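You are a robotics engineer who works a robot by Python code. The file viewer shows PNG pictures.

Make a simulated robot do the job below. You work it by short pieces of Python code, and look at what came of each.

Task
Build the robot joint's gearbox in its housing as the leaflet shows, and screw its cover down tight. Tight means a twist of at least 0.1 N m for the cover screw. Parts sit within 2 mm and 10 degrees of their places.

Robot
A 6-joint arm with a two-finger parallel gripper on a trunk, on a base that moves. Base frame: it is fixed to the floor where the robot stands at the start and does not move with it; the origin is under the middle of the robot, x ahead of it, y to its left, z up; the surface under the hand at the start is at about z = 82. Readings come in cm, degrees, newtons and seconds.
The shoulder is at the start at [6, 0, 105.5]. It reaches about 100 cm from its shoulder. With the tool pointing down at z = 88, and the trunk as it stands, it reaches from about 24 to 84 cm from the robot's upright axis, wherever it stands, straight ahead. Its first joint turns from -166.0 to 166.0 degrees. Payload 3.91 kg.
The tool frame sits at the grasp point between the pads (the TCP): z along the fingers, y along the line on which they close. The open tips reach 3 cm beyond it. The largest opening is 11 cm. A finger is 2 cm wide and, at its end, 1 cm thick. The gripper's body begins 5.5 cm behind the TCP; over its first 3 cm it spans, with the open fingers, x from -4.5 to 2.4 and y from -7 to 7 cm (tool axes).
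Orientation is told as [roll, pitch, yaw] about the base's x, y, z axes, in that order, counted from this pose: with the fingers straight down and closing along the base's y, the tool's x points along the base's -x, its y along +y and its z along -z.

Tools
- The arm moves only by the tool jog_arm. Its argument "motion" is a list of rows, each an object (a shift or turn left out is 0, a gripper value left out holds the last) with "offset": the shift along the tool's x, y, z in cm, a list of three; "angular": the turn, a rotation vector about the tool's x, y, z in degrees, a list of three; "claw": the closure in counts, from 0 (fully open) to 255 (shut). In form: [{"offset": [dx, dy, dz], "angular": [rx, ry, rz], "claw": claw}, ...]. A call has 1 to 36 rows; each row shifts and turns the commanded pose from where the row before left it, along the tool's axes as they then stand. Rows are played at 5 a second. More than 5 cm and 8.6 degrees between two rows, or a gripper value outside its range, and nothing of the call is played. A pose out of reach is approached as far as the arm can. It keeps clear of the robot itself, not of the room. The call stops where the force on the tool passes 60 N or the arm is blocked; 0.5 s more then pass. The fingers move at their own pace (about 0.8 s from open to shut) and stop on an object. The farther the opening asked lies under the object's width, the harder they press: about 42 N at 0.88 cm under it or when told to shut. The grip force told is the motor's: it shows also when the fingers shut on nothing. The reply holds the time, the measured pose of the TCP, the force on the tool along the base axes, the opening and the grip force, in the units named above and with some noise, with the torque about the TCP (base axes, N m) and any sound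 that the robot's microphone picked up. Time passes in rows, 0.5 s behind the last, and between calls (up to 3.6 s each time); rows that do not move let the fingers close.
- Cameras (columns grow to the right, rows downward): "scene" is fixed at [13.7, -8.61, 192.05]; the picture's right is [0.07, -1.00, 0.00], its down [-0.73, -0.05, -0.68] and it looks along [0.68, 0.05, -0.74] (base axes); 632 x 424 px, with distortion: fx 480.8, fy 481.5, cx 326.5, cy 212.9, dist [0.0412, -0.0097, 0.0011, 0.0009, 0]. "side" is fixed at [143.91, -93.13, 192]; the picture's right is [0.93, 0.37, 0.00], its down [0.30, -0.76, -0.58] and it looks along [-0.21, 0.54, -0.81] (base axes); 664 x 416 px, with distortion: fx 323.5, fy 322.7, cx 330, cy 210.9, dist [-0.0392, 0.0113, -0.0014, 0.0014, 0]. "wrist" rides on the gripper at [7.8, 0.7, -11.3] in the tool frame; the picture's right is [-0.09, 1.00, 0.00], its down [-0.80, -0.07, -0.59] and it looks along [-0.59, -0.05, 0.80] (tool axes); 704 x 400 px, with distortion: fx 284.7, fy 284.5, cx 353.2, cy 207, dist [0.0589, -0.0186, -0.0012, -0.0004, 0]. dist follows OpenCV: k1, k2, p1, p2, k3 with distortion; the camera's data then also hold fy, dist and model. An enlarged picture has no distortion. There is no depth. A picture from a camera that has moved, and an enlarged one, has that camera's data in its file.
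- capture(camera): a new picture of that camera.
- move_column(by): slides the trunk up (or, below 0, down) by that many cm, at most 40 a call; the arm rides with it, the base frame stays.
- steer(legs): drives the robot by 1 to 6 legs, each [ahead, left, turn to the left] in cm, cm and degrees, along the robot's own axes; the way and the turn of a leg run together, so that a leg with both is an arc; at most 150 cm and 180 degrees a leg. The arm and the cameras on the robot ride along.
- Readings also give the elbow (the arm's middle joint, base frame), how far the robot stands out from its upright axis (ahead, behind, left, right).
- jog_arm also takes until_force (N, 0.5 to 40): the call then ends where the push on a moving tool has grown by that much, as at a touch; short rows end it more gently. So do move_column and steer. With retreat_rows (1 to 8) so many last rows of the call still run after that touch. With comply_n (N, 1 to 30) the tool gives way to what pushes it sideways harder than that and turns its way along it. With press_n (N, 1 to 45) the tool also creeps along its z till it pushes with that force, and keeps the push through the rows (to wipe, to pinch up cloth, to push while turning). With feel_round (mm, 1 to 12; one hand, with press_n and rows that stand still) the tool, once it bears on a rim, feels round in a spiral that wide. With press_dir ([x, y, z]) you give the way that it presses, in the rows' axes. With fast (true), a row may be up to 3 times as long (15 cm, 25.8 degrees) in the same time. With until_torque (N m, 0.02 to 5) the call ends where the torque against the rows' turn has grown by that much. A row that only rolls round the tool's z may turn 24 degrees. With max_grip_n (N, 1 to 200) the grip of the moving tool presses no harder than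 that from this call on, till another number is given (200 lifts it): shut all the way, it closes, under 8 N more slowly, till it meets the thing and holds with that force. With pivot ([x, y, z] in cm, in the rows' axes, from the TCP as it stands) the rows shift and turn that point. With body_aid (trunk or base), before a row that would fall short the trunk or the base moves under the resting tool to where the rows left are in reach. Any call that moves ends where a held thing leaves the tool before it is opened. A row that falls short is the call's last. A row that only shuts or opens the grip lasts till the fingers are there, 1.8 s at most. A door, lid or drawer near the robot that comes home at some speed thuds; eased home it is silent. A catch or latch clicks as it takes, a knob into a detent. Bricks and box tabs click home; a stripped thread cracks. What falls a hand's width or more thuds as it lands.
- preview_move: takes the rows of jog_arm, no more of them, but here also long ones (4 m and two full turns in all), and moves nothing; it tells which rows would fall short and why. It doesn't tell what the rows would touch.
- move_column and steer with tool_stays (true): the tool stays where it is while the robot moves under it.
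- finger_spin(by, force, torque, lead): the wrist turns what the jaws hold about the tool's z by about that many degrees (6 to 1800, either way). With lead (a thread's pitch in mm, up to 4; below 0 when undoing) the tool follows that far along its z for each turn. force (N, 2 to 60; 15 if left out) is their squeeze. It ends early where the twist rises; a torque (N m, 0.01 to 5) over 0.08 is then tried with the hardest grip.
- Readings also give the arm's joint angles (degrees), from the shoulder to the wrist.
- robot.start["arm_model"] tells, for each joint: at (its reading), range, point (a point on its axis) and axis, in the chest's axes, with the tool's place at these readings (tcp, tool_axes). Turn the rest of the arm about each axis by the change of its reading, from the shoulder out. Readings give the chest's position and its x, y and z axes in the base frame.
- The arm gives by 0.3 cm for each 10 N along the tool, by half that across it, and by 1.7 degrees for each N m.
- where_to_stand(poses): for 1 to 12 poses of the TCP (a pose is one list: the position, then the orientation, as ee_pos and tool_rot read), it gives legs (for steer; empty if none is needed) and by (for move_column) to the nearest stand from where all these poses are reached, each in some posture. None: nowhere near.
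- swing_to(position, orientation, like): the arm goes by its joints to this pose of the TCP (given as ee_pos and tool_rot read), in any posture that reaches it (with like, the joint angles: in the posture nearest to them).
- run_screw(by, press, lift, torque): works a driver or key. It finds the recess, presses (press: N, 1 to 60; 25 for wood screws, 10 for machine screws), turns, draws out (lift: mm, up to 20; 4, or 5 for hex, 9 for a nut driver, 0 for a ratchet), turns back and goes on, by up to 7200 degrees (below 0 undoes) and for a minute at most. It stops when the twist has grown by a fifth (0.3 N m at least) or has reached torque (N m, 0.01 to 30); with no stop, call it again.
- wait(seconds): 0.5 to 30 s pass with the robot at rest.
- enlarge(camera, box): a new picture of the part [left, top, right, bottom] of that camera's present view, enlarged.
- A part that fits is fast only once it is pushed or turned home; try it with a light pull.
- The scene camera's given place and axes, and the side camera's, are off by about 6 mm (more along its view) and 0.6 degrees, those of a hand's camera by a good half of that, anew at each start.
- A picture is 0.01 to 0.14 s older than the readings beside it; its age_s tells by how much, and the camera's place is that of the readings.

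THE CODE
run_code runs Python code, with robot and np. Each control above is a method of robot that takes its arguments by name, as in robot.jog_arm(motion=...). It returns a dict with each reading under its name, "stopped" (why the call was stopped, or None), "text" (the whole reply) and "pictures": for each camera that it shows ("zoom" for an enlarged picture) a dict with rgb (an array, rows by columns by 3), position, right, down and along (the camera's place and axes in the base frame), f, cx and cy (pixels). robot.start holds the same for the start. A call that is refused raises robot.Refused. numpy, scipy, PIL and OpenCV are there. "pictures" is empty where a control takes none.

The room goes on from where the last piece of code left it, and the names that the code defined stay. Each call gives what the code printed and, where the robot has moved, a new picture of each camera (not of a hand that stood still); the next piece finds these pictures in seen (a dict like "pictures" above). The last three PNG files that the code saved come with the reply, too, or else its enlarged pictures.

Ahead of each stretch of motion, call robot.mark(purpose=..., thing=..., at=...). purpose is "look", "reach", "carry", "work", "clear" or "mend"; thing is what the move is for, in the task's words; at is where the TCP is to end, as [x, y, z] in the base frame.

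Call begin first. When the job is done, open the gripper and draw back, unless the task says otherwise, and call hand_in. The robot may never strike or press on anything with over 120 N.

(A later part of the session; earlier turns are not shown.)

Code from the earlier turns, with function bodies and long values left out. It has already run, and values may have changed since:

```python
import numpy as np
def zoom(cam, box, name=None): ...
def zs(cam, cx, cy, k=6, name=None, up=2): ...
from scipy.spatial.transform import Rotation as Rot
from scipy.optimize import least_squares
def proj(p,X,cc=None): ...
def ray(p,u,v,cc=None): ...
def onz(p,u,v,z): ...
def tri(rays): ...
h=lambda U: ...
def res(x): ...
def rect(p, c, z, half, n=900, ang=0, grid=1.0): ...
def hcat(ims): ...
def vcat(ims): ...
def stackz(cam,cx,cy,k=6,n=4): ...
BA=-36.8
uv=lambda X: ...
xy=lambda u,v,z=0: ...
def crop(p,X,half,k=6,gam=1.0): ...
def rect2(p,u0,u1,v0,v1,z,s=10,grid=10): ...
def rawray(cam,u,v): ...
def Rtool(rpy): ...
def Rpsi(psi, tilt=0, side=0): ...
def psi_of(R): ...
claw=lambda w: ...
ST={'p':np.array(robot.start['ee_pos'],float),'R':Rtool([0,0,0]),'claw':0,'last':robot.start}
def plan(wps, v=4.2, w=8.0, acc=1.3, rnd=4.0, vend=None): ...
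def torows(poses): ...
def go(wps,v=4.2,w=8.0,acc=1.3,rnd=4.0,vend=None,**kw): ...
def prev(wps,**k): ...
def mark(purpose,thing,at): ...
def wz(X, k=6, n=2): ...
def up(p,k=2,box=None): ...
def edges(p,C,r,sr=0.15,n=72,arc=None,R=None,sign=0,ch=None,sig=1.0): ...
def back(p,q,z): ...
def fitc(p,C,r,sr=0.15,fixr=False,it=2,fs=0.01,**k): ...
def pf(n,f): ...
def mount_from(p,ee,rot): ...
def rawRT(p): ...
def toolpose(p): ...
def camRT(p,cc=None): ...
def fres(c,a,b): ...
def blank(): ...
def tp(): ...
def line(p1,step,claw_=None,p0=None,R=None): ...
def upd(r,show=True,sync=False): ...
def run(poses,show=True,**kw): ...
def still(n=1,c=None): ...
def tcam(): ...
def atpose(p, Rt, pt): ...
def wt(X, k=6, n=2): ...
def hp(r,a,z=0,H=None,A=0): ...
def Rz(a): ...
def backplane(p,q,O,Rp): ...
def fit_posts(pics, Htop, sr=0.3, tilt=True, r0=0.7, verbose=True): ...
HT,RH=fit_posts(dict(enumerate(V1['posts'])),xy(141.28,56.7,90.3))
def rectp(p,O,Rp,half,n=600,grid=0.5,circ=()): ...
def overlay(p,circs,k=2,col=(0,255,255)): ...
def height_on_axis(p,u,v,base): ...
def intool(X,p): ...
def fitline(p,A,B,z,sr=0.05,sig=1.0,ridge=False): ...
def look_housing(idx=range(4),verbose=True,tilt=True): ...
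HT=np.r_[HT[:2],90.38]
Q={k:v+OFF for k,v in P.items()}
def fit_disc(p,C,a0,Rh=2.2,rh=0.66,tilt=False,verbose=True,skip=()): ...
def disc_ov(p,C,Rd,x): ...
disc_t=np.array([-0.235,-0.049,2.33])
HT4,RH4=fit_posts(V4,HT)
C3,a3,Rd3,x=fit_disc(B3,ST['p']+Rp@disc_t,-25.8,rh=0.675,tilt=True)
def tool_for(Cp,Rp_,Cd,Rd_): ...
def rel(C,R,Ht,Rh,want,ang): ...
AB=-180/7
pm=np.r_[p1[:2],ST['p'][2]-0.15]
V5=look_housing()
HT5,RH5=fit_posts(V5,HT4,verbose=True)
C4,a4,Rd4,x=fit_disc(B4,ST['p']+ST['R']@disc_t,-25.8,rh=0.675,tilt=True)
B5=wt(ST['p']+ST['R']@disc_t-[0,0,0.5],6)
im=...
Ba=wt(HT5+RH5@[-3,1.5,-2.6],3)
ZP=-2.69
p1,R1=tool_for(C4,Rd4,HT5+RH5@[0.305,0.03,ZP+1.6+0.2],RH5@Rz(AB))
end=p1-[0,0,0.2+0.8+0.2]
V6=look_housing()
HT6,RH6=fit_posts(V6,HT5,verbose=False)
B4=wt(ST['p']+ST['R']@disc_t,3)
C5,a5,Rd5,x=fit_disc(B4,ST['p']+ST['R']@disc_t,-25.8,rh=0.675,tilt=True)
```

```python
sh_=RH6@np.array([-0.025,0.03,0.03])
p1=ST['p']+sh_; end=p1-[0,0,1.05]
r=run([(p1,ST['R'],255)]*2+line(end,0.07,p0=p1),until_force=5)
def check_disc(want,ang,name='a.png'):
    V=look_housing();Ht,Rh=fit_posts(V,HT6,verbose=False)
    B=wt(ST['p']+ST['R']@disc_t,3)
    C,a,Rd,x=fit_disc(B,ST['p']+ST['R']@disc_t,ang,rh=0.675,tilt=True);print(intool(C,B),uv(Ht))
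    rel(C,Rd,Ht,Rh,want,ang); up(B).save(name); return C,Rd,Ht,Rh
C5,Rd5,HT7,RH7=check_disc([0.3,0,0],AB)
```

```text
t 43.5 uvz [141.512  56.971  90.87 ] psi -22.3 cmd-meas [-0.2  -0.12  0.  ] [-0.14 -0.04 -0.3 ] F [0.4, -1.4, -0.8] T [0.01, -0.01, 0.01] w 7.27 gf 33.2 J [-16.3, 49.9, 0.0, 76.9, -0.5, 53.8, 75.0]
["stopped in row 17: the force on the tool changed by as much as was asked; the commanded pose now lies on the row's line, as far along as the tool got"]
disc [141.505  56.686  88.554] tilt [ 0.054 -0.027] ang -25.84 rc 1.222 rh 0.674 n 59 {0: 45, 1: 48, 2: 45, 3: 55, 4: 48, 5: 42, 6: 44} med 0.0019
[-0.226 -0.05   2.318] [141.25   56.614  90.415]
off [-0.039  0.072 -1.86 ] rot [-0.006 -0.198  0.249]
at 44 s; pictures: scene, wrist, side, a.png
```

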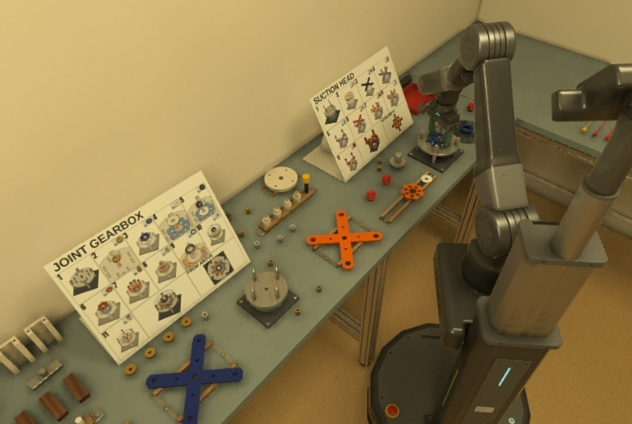

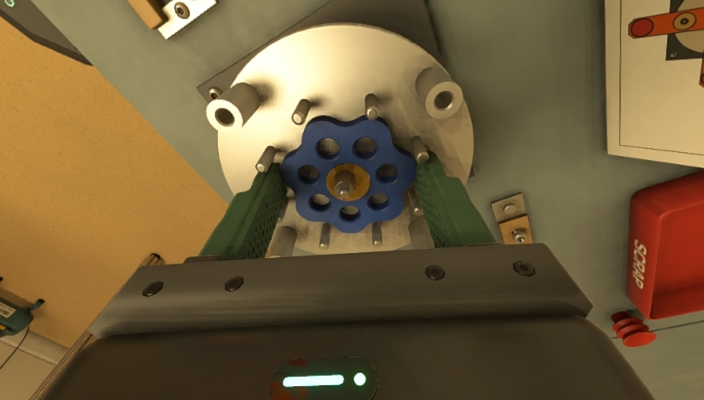

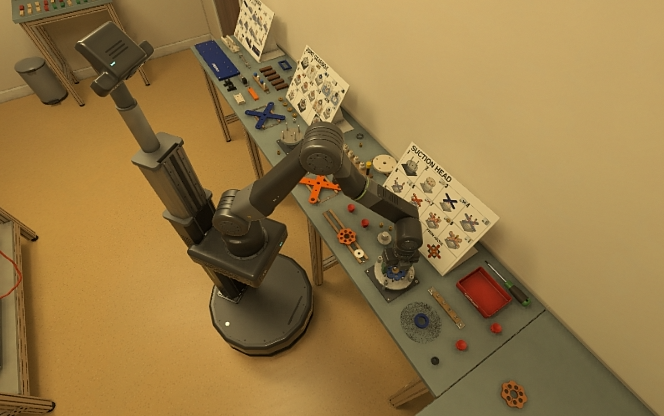

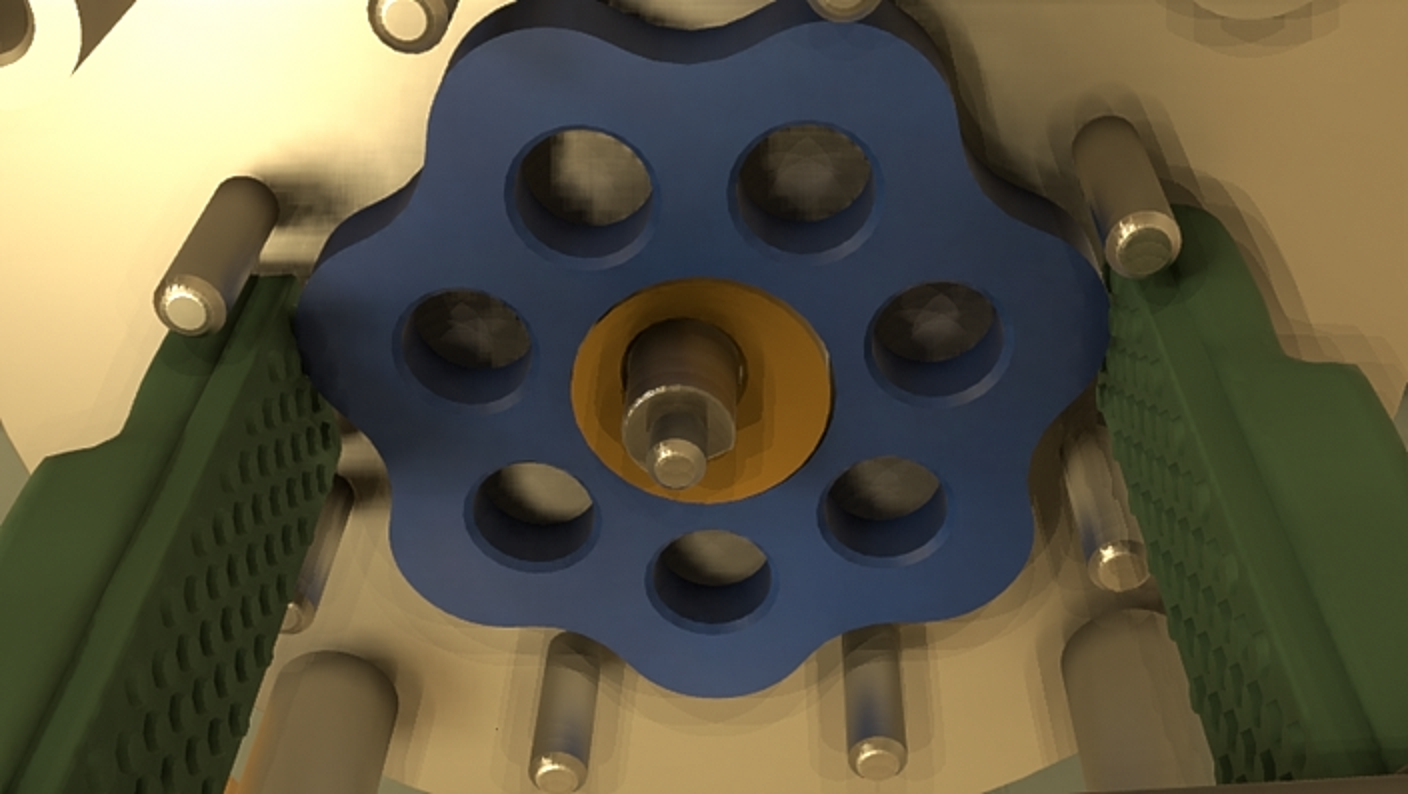

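```python
ST['p'][2]+=HT[2]-HT7[2]
mark('clear','blue disc',ST['p']+[0,0,4])
p1=ST['p']+RH@[0.02,-0.04,0.02]
run([(p1,ST['R'],255),(p1,ST['R'],claw(8.0))]+[(p1,ST['R'],claw(8.0))])
Rw=Rpsi(45); hw=np.r_[Q['washer'][:2],87.3]
mark('reach','washer',np.r_[hw[:2],86.0])
p0=ST['p'].copy()
go([(p0+[0,0,4.6],None,None),(np.r_[hw[:2],95.0],Rw,4.5),(hw,None,None)],rnd=1.8,vend=0.8,w=8.3)
Wa=wt(Q['washer'],5);up(Wa).save('a.png')
Sh=stackz('side',394,272); up(Sh).save('b.png')
```

```text
t 44.6 uvz [141.541  56.831  90.88 ] psi -22.4 cmd-meas [-0.21 -0.02 -0.02] [-0.09 -0.12 -0.19] F [-0.4, -0.5, 0.2] T [0.02, 0.02, -0.03] w 8.0 gf 0.0 J [-16.2, 49.9, 0.0, 76.8, -0.5, 53.9, 74.9]
['mean force: [-0.19, 0.3, 0.21]']
t 48.1 uvz [127.309  51.667  87.44 ] psi 44.8 cmd-meas [-0.04  0.03 -0.14] [ 0.33 -0.16  0.2 ] F [0.3, 0.7, -0.2] T [0.02, 0.03, 0.0] w 4.47 gf 0.1 J [-26.9, 43.0, 0.0, 102.0, -0.4, 35.2, 18.4]
at 48 s; pictures: scene, wrist, side, a.png, b.png
```

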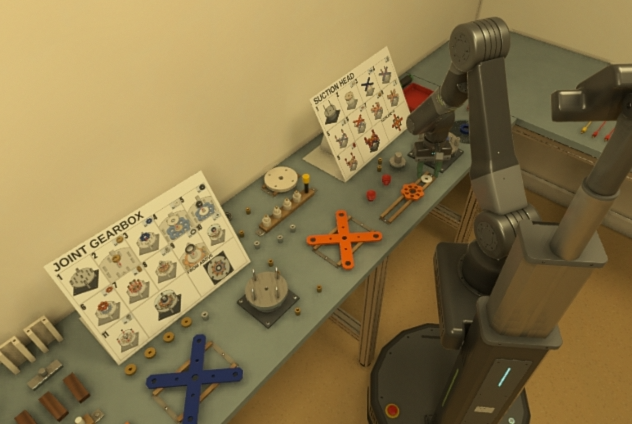

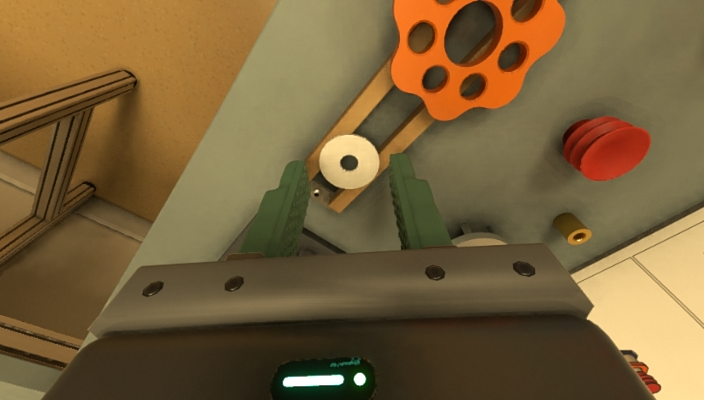

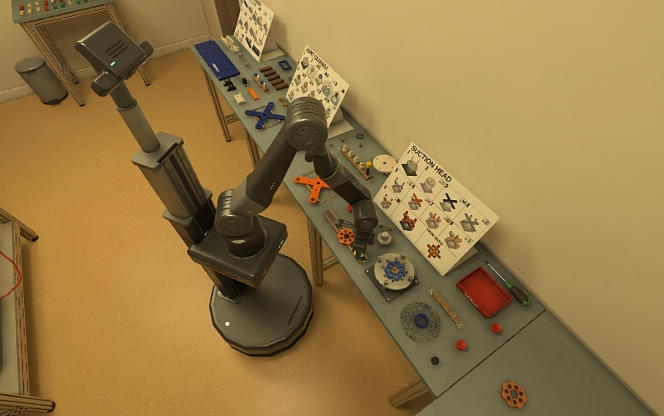

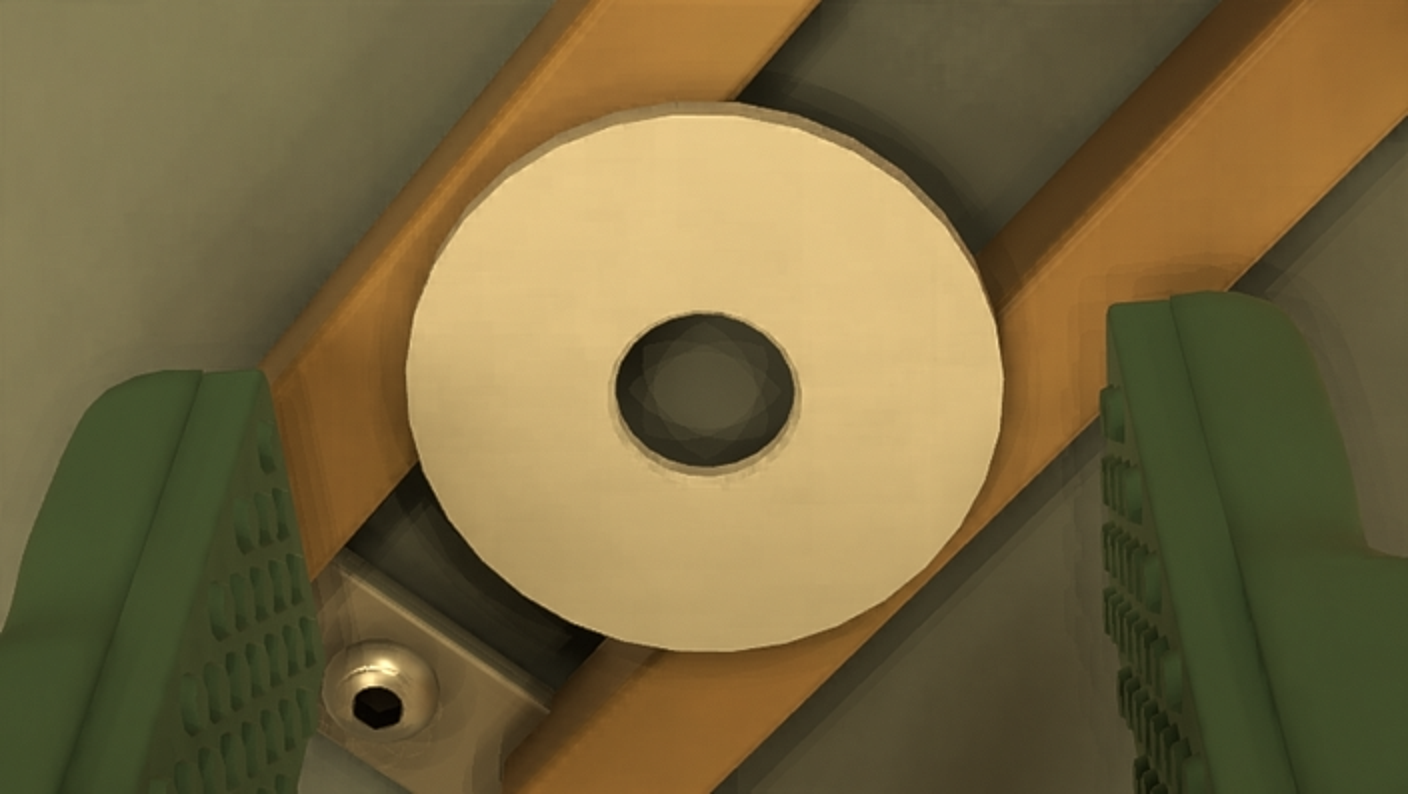

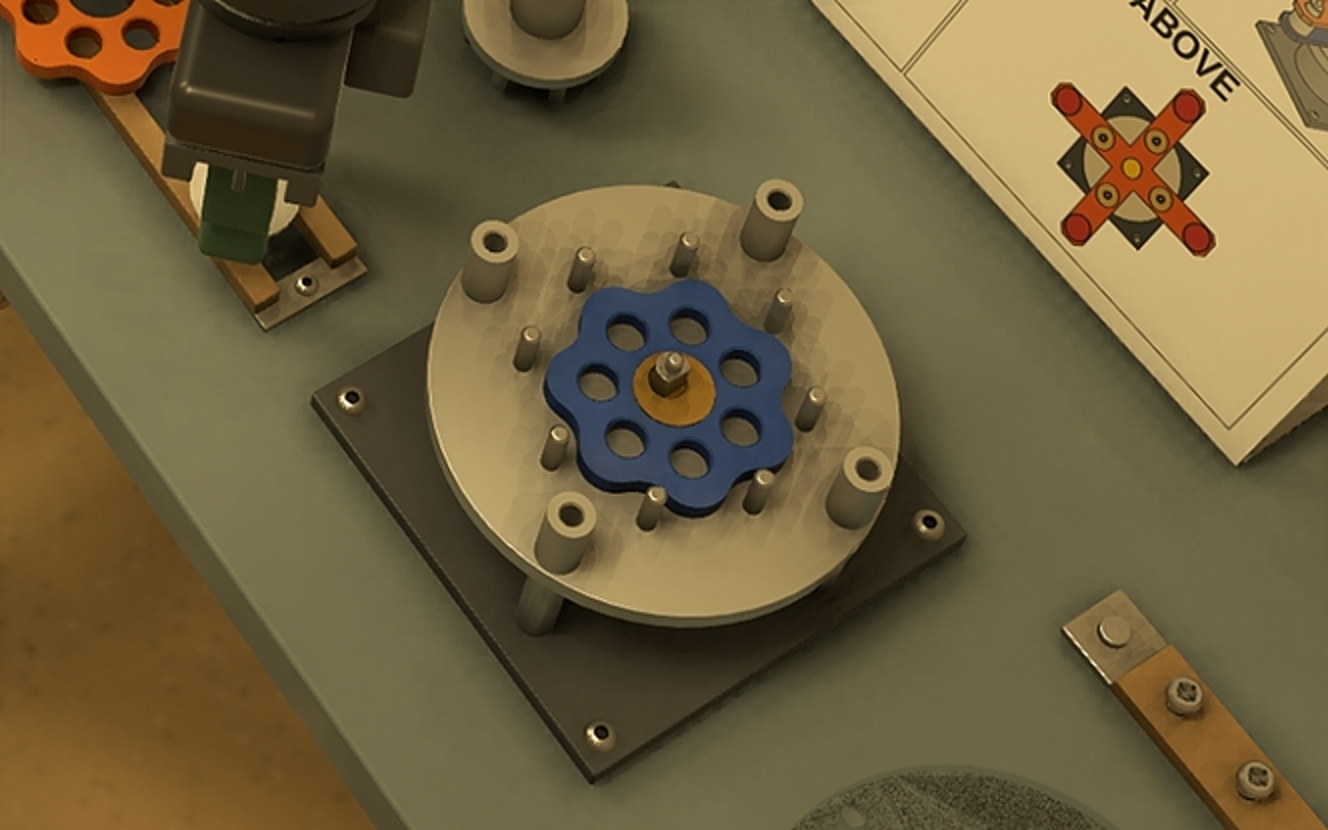

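```python
fw=fitc(Wa,np.r_[Q['washer'][:2],83.1],1.8,0.2,n=120);pf('washer',fw)
fh=fitc(Wa,fw['C'],0.54,0.06);pf('hole',fh)
g=np.r_[fw['C'][:2],86.25]
r=run(line(g,0.35)+line(np.r_[g[:2],85.6],0.05,p0=g),until_force=2.5)
r=run(still(2,255),max_grip_n=15)
Wb=wt(ST['p']-[0,0,2.8],5)
fw2=fitc(Wb,ST['p']-[0,0,2.8],1.8,0.2,n=120);pf('washer',fw2);print(intool(fw2['C'],Wb))
up(Wb).save('a.png')
```

```text
washer [127.294  51.725  83.1  ] r 1.797 n 114 rms 0.0037
hole [127.275  51.709  83.1  ] r 0.542 n 54 rms 0.0067
t 51.2 uvz [127.517  51.672  86.07 ] psi 44.8 cmd-meas [-0.22  0.05  0.  ] [ 0.33 -0.16  0.2 ] F [-0.1, -1.4, -0.7] T [0.0, 0.0, -0.03] w 4.47 gf 0.0 J [-26.8, 44.8, 0.0, 102.0, -0.4, 33.4, 18.3]
["stopped in row 13: the force on the tool changed by as much as was asked; the commanded pose now lies on the row's line, as far along as the tool got"]
t 52.9 uvz [127.505  51.688  86.06 ] psi 45.3 cmd-meas [-0.21  0.04  0.01] [ 0.03 -0.2  -0.3 ] F [-0.1, 0.6, 0.6] T [0.01, 0.04, -0.01] w 3.5 gf 12.8 J [-26.7, 44.8, 0.0, 102.0, 0.1, 33.3, 17.4]
['mean force: [-0.09, -0.16, 0.65]']
washer [127.351  51.773  83.27 ] r 1.790 n 108 rms 0.0047
[-0.074 -0.007  2.8  ]
at 53 s; pictures: scene, wrist, side, a.png
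```

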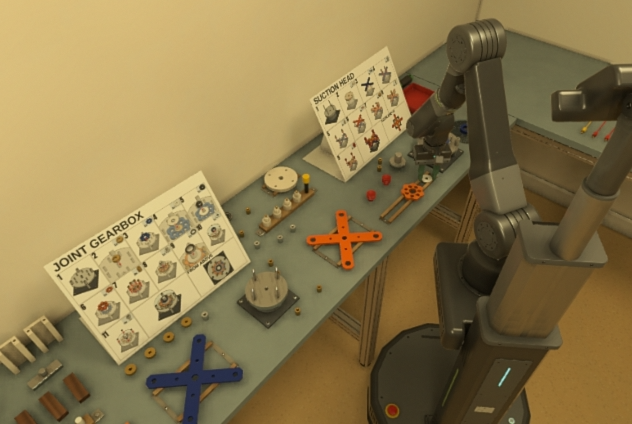

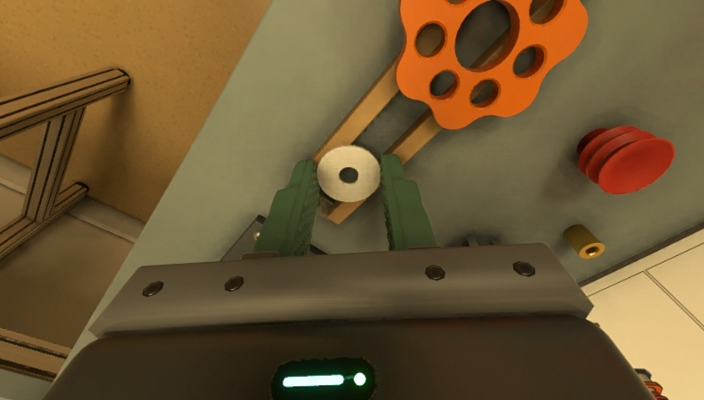

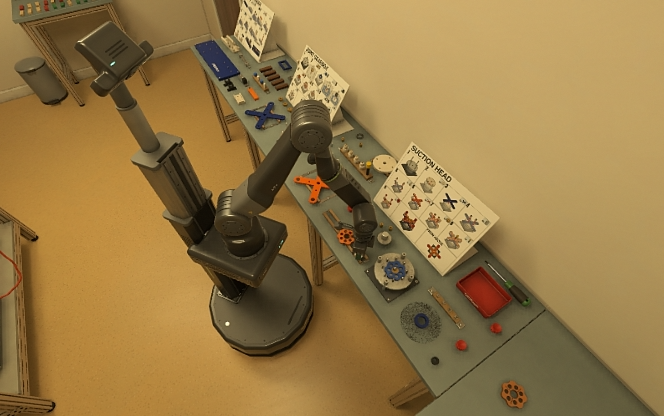

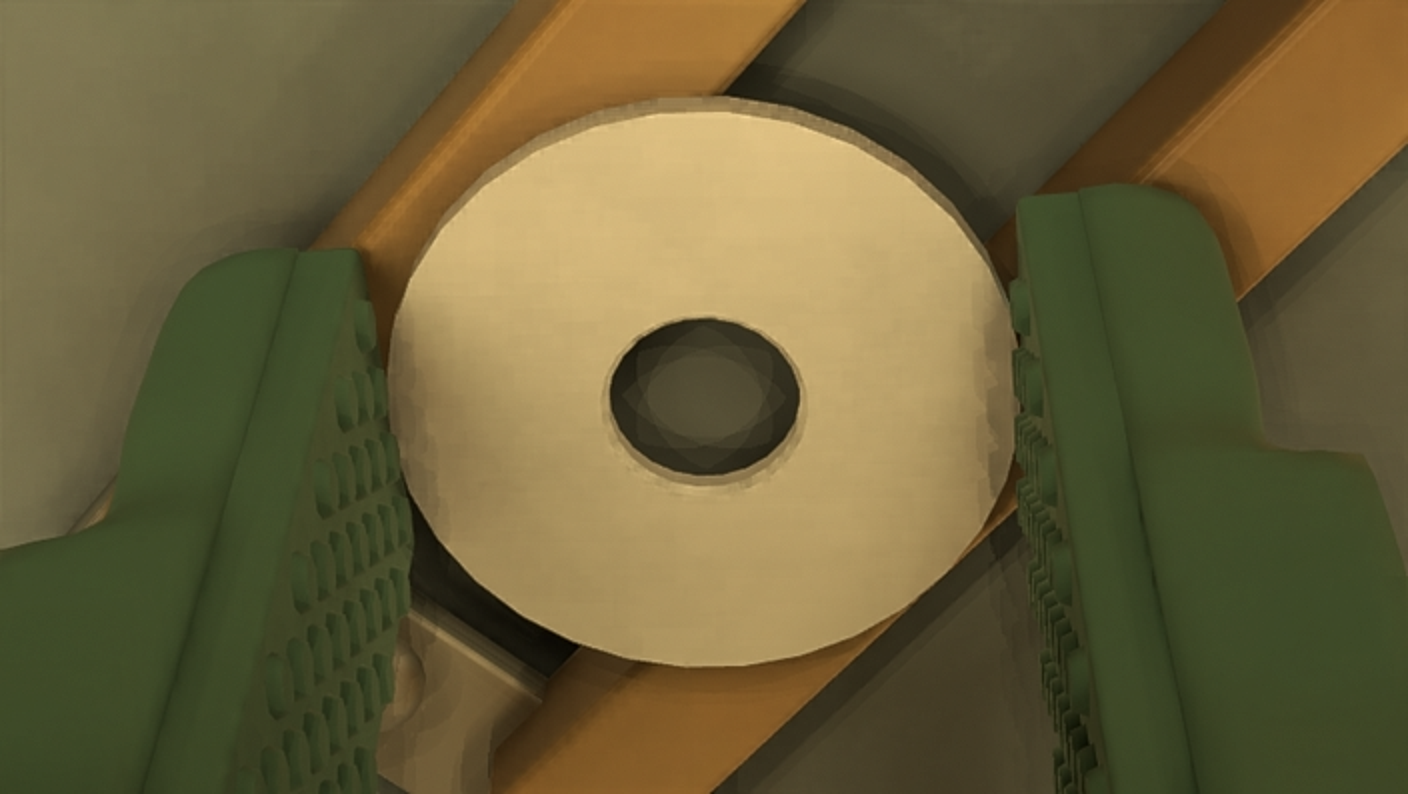

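```python
wt_=np.array([-0.10,-0.007,2.85]);Rp=Rpsi(40)
tgt=HT+[0,0,-0.39+0.15+0.2]-Rp@wt_
mark('carry','washer',tgt-[0,0,1.6])
p0=ST['p'].copy()
ps=plan([(np.r_[p0[:2],95.2],None,None),(np.r_[tgt[:2],95.2],Rp,None),(tgt,None,None)],rnd=2.5,vend=0.5,acc=0.8)
run(ps+[ps[-1]])
V=look_housing();Ht,Rh=fit_posts(V,HT)
Wc=wt(ST['p']-[0,0,2.85],5)
def fit_known(p,C,r,sr=0.15,**k):
    # centre of a level circle of known radius, its height found from its size
    f=fitc(p,C,r,sr,**k);_,t=camRT(p);return t+(f['C']-t)*r/f['r'],f
Cw,f=fit_known(Wc,ST['p']+Rp@wt_,1.797,n=120);pf('w',f);print(intool(Cw,Wc),Rh.T@(Cw-Ht))
overlay(Wc,[(Cw,1.797,Rh),(Cw,0.54,Rh),(Ht+Rh@[0,0,-0.39],0.17,Rh)]).save('a.png')
```

```text
t 55.7 uvz [141.265  56.55   93.22 ] psi 40.1 cmd-meas [-0.08  0.09 -0.03] [ 0.19  0.11 -0.1 ] F [-1.2, 0.1, -0.2] T [-0.02, 0.0, 0.0] w 3.5 gf 12.7 J [-16.1, 47.2, 0.0, 77.3, -0.1, 55.4, 12.0]
post0 [146.919  58.967  90.38 ] r 0.693 n 45 rms 0.0015
post1 [138.9    62.354  90.38 ] r 0.695 n 72 rms 0.0012
post2 [135.527  54.307  90.38 ] r 0.695 n 56 rms 0.0015
post3 [143.553  50.937  90.38 ] r 0.693 n 72 rms 0.0012
housing top [141.27   56.665  90.296] tilt/yaw [ 0.182  0.099 -0.238] r 0.698 rms 0.0014
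w [141.239  56.673  90.34 ] r 1.832 n 88 rms 0.0112
[0.089 0.015 2.586] [-0.159 -0.076  0.308]
at 56 s; pictures: scene, wrist, side, a.png
```

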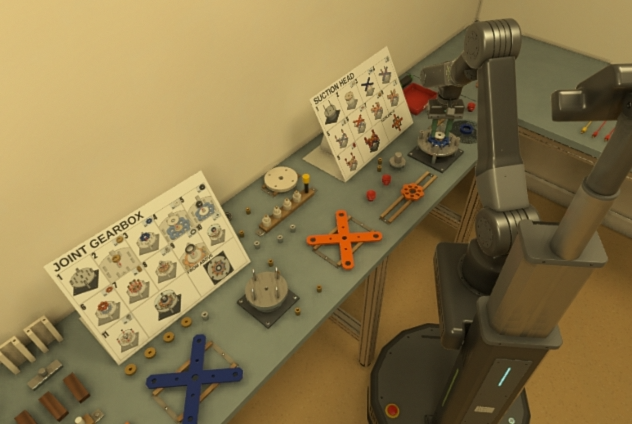

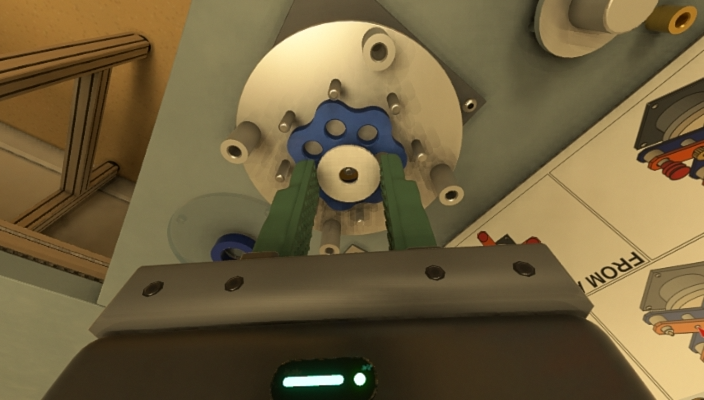

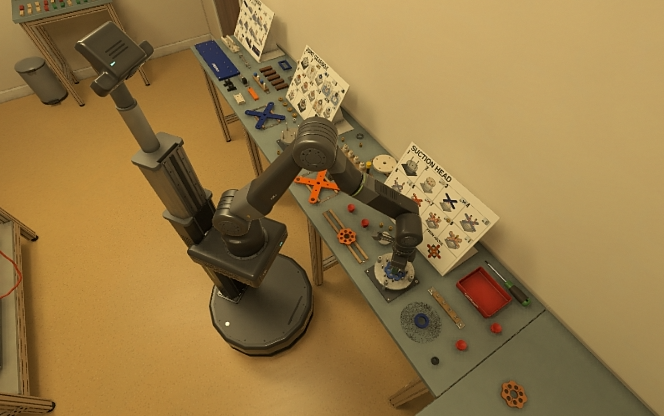

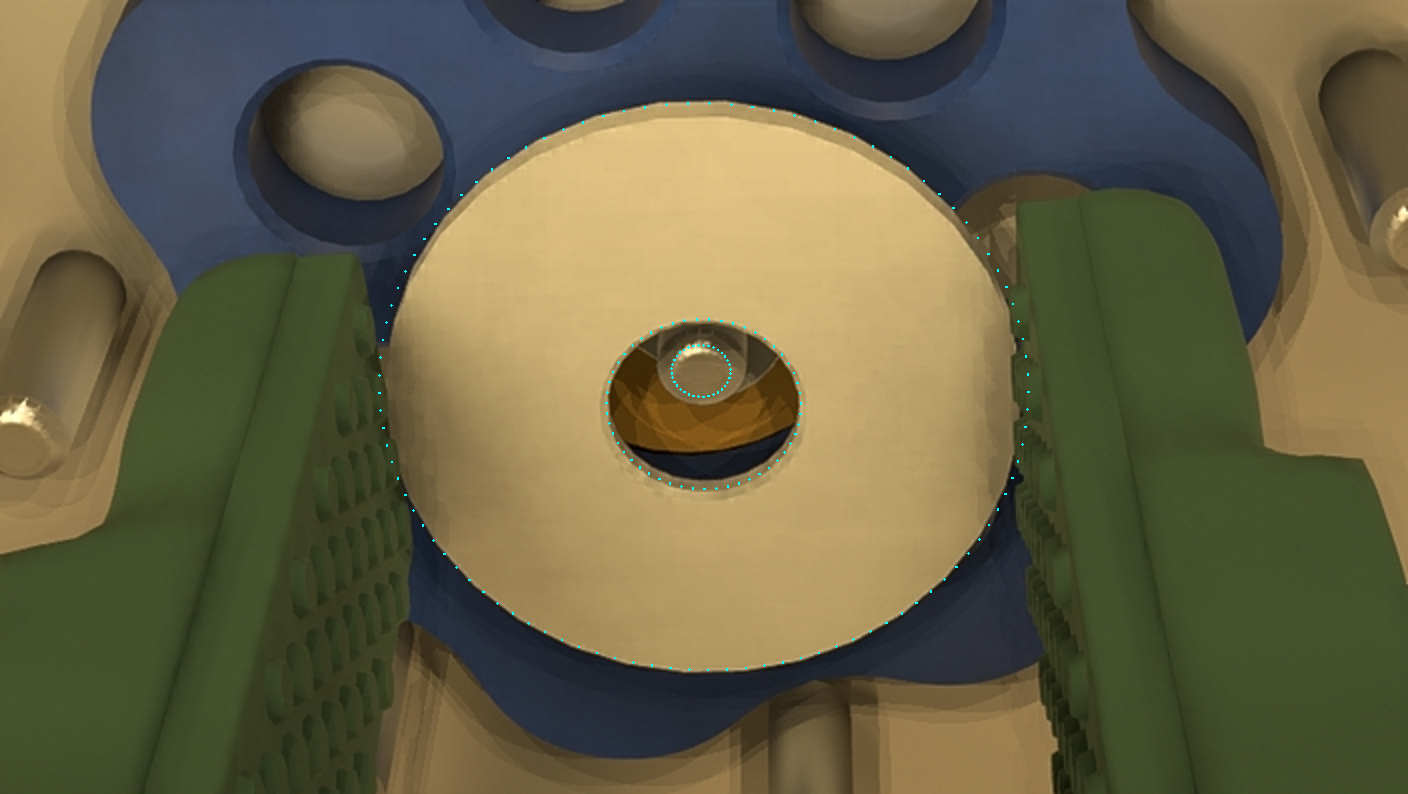

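```python
top=Ht+[0,0,-0.39+0.2]-Rp@wt_; sh0=Ht+[0,0,-0.95+0.1+0.2]-Rp@wt_; sh1=sh0-[0,0,0.4]; low=Ht+[0,0,-1.88+0.2+0.2]-Rp@wt_; end=low-[0,0,0.45]
r=run(line(top,0.3)+line(sh0,0.25,p0=top)+line(sh1,0.1,p0=sh0)+line(low,0.15,p0=sh1)+line(end,0.06,p0=low),until_force=3.5)
V=look_housing();Ht2,Rh2=fit_posts(V,HT,verbose=False);print(uv(Ht2),Rh2.T@(ST['p']+Rp@wt_-Ht2))
Wc=wt(ST['p']-[0,0,2.85],5);up(Wc).save('a.png')
```

```text
t 59.1 uvz [141.251  56.702  91.69 ] psi 40.1 cmd-meas [-0.06 -0.1   0.  ] [ 0.2   0.01 -0.1 ] F [0.0, -1.1, 0.1] T [-0.04, 0.01, -0.01] w 3.5 gf 12.7 J [-16.2, 48.7, 0.0, 77.7, -0.1, 53.5, 12.1]
["stopped in row 14: the force on the tool changed by as much as was asked; the commanded pose now lies on the row's line, as far along as the tool got"]
[141.308  56.594  90.542] [-0.008  0.074 -1.702]
at 59 s; pictures: scene, wrist, side, a.png
```

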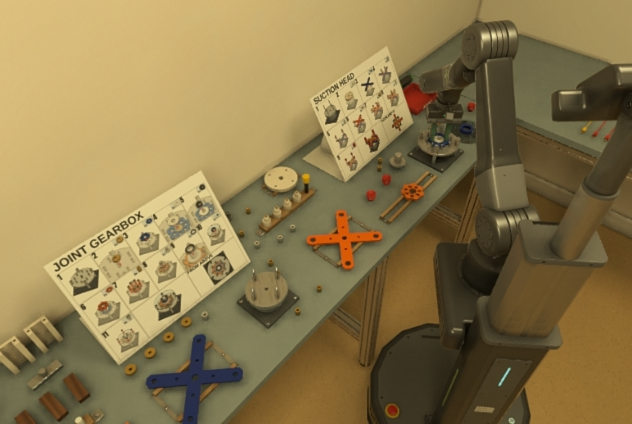

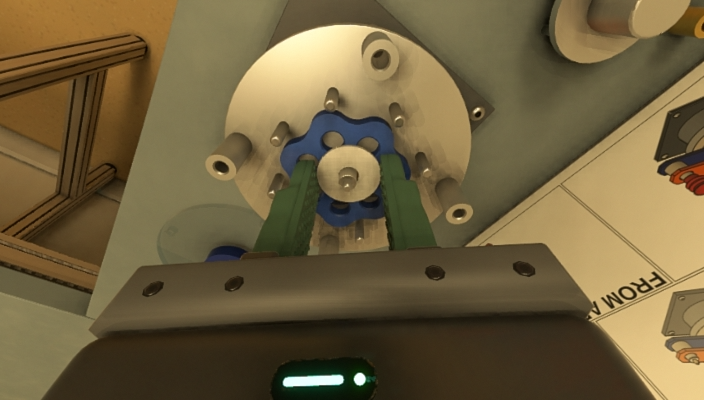

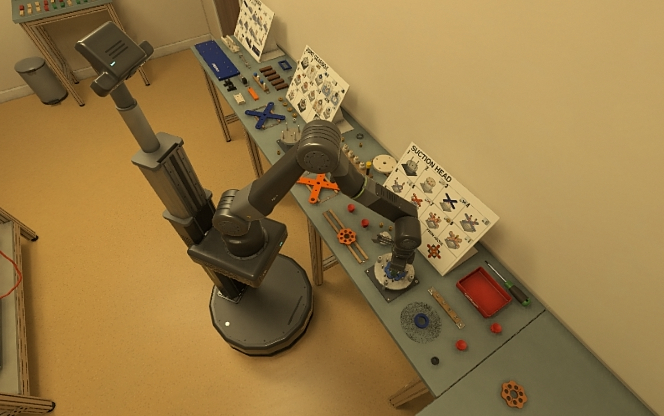

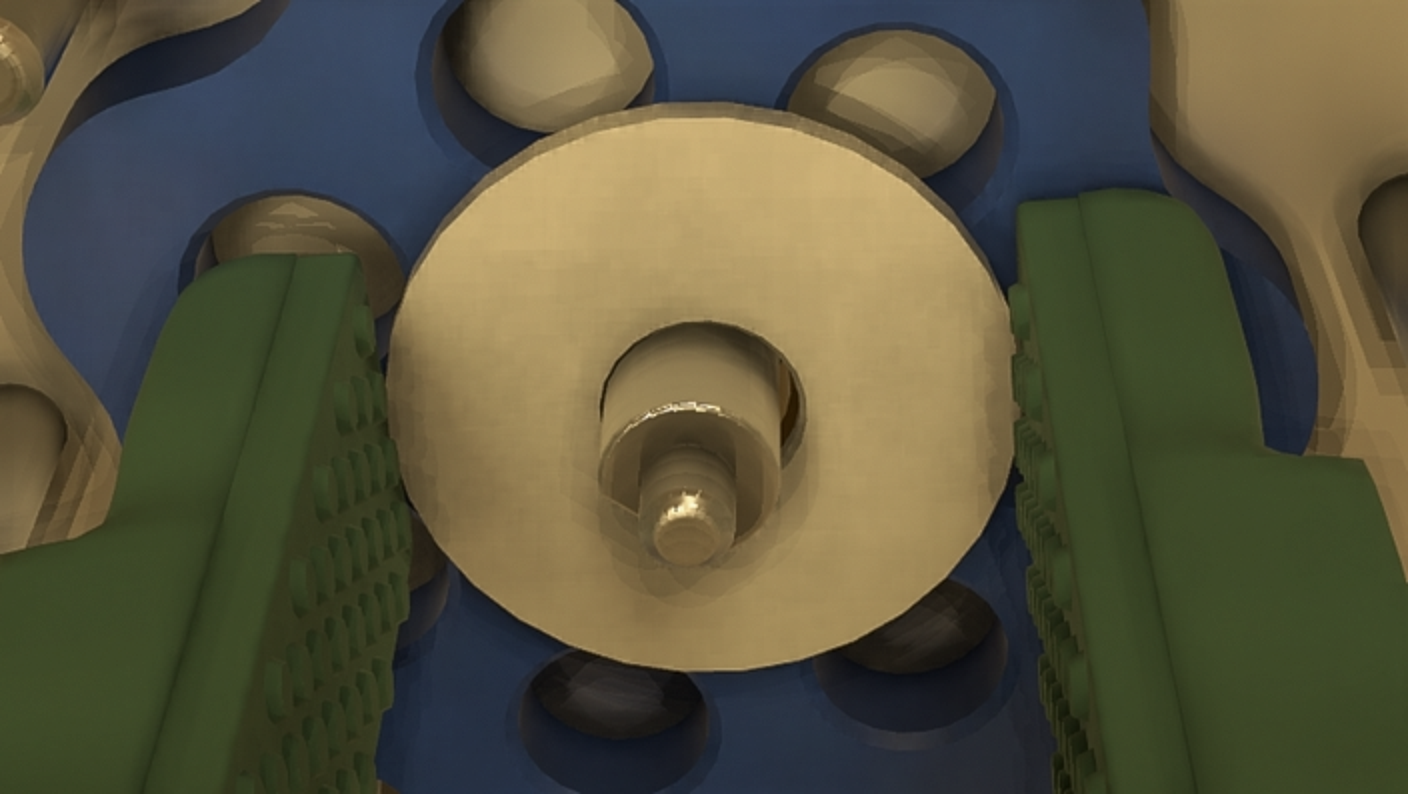

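```python
ST['p'][2]+=HT[2]-0.04-Ht2[2]
mark('clear','washer',ST['p']+[0,0,3])
p1=ST['p']+[0,0,0.05]
run([(p1,ST['R'],claw(4.2))])
Rk=Rpsi(100); hk=np.r_[Q['black'][:2],87.0]
mark('reach','black cam',np.r_[hk[:2],85.1])
p0=ST['p'].copy()
ps=plan([(p0+[0,0,3.5],None,None),(np.r_[hk[:2],92.5],Rk,3.4),(hk,None,None)],rnd=2.2,vend=0.8,w=8.3)
run(ps+[ps[-1]])
K1=wt(np.r_[Q['black'][:2],82.8],6);up(K1).point(lambda x:255*(x/255)**0.6).save('a.png')
```

```text
t 59.8 uvz [141.289  56.668  91.71 ] psi 40.1 cmd-meas [-0.1  -0.06 -0.17] [ 0.2   0.01 -0.1 ] F [-0.7, 0.4, -0.3] T [-0.01, 0.02, -0.01] w 4.18 gf 0.1 J [-16.1, 48.7, 0.0, 77.6, -0.1, 53.6, 12.1]
t 63.2 uvz [171.77   50.546  87.09 ] psi 99.9 cmd-meas [-0.43  0.04 -0.09] [-0.04  0.13  0.1 ] F [-0.6, -0.3, 0.8] T [-0.05, 0.03, 0.01] w 3.5 gf 0.0 J [5.4, 80.2, 0.0, 17.6, 0.1, 82.0, -69.3]
at 63 s; pictures: scene, wrist, side, a.png
```

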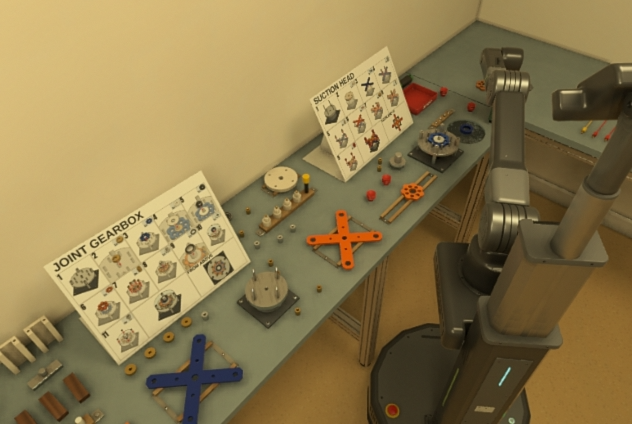

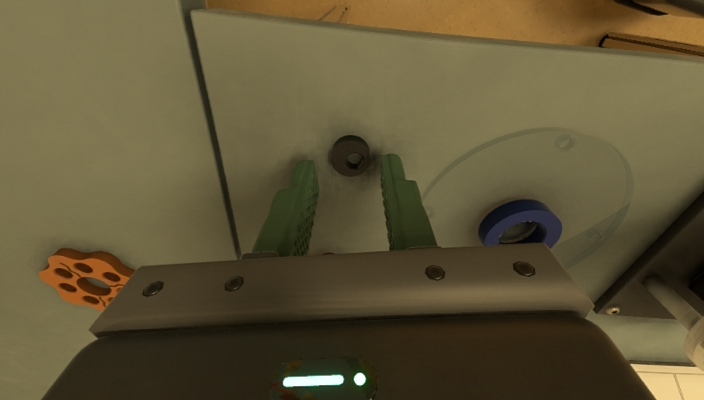

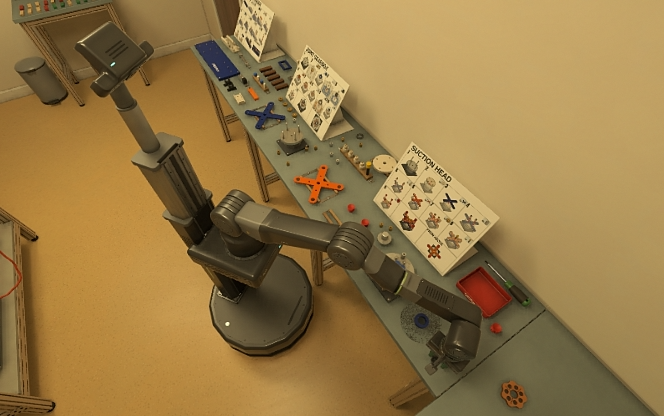

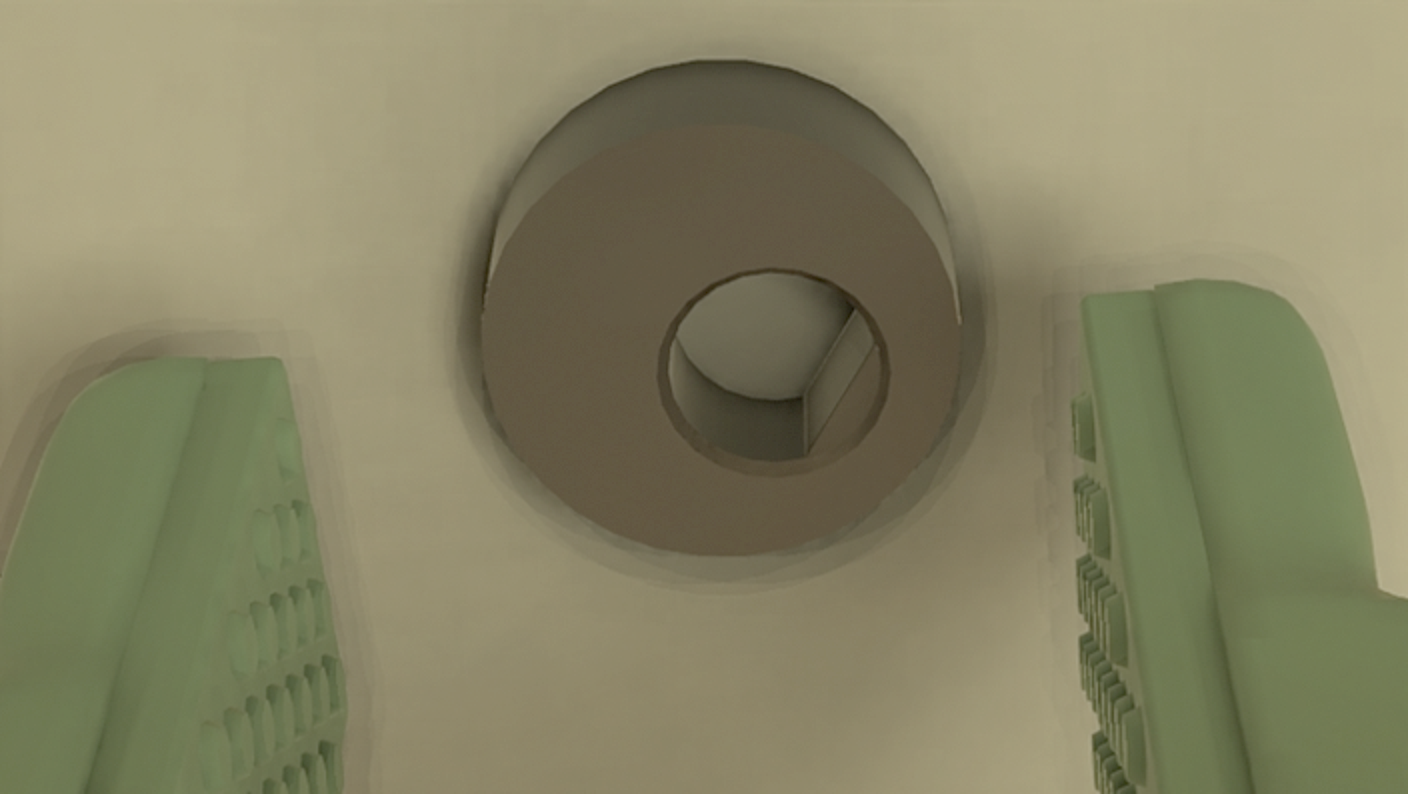

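```python
def fit_cyl(p,Ctop,r,hgt,psi,sr=0.12,fixz=False,verbose=True,span=80,fixr=True):
    # upright cylinder from its outline: far arc of the top, near arc of the foot
    C=np.array(Ctop,float)
    for it in range(3):
        s_=sr if it==0 else 0.04
        qa=edges(p,C,r,s_,arc=(psi-span,psi+span),n=60);qb=edges(p,C-[0,0,hgt],r,s_,arc=(psi+180-span,psi+180+span),n=60)
        def rs(x):
            z=Ctop[2] if fixz else x[2]; rr=r if fixr else x[3]
            A=back(p,qa,z);B=back(p,qb,z-hgt)
            return np.r_[np.hypot(A[:,0]-x[0],A[:,1]-x[1])-rr,np.hypot(B[:,0]-x[0],B[:,1]-x[1])-rr,(x[2]-Ctop[2])*1e-3,(x[3]-r)*1e-3]
        s=least_squares(rs,np.r_[C,r],loss='soft_l1',f_scale=0.01);s=least_squares(rs,s.x,loss='cauchy',f_scale=0.005);C=s.x[:3].copy()
    if verbose:print('cyl',uv(C),'r %.3f'%s.x[3],'med %.4f'%np.median(np.abs(s.fun)),'inl',int((np.abs(s.fun)<0.012).sum()))
    return C
Ck=fit_cyl(K1,onz(K1,361,168,82.75),1.193,0.8,100)
fh=fitc(K1,onz(K1,387,186,Ck[2]),0.57,0.04);pf('hole',fh);d=uv(fh['C']-Ck);print(np.hypot(*d[:2]),np.degrees(np.arctan2(d[1],d[0])))
m,a,e=fitline(K1,onz(K1,404,227,Ck[2]-0.05),onz(K1,437,173,Ck[2]-0.05),0,sr=0.03);print('flat',a,e)
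m,a,e=fitline(K1,onz(K1,402,198,Ck[2]-0.75),onz(K1,427,155,Ck[2]-0.75),0,sr=0.03);print('flat',a,e)
overlay(K1,[(Ck,1.193,np.eye(3)),(Ck-[0,0,0.8],1.193,np.eye(3))]).save('a.png')
```

```text
cyl [171.27   50.371  82.714] r 1.193 med 0.0022 inl 103
hole [170.978  50.499  82.714] r 0.570 n 67 rms 0.0108
0.31865691387131273 156.2484798081327
flat -111.0418210243704 0.005604270190694527
flat -107.06582583122788 0.009813425866948805
at 63 s; pictures: a.png
```

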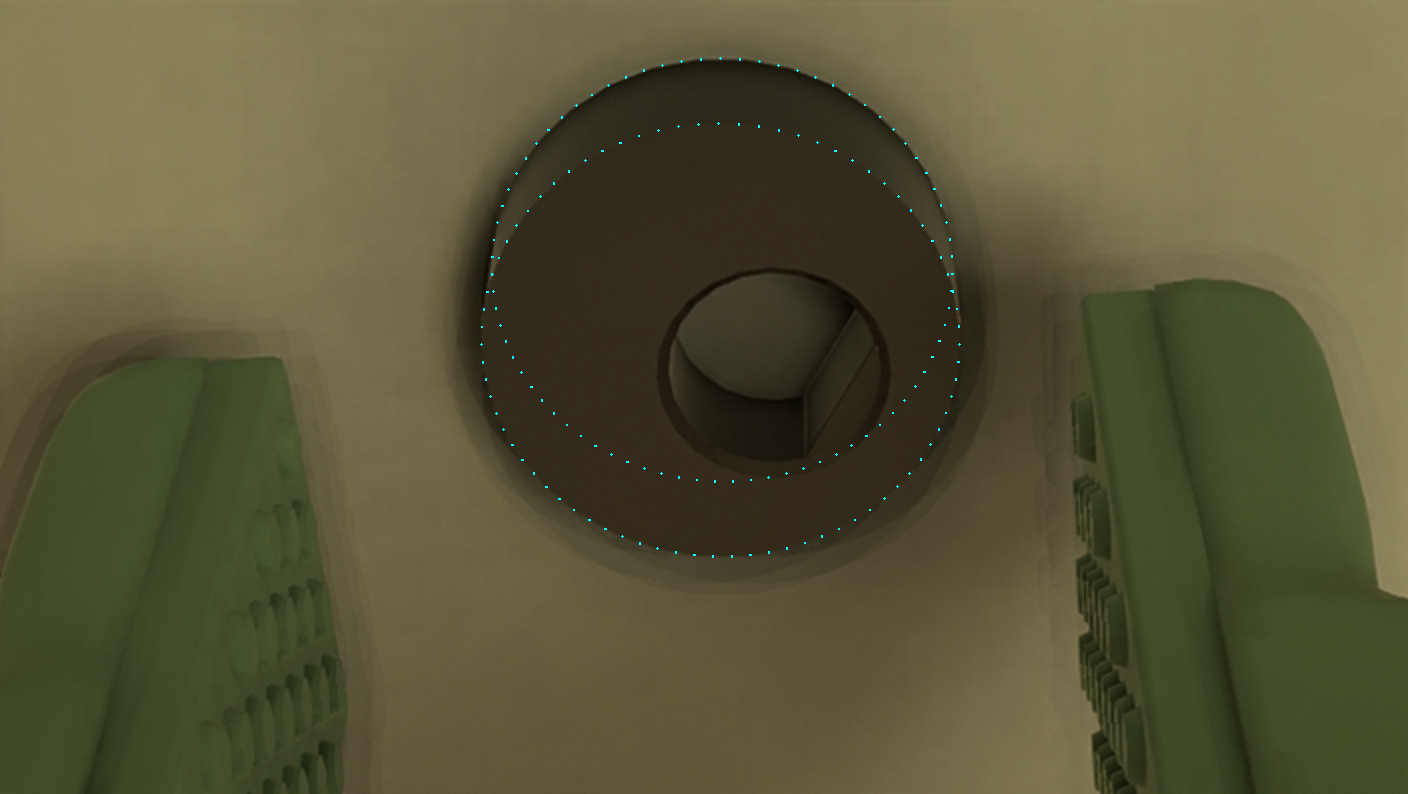

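```python
g=np.r_[Ck[:2],Ck[2]+2.35]
ps=plan([(g,None,3.1)],acc=0.6)
run(ps+[ps[-1],(g,ST['R'],255),(g,ST['R'],255)],max_grip_n=25)
K2=wt(Ck,6,n=4)
Ck2=fit_cyl(K2,Ck,1.193,0.8,100,span=55);print(intool(Ck2,K2))
rectp(K2,Ck2,Rz(BA),1.4,840,0.25).point(lambda x:255*(x/255)**0.5).save('a.png')
```

```text
t 65.2 uvz [171.496  50.379  85.23 ] psi 99.9 cmd-meas [-0.23 -0.01 -0.17] [-0.05 -0.09  0.1 ] F [0.6, 0.0, 0.2] T [-0.02, -0.02, -0.04] w 2.26 gf 24.0 J [5.5, 81.3, 0.0, 18.3, 0.1, 80.4, -69.4]
['mean force: [-0.17, -0.1, 0.08]']
cyl [171.255  50.435  82.66 ] r 1.193 med 0.0033 inl 77
[-0.066  0.004  2.404]
at 65 s; pictures: scene, wrist, side, a.png
```

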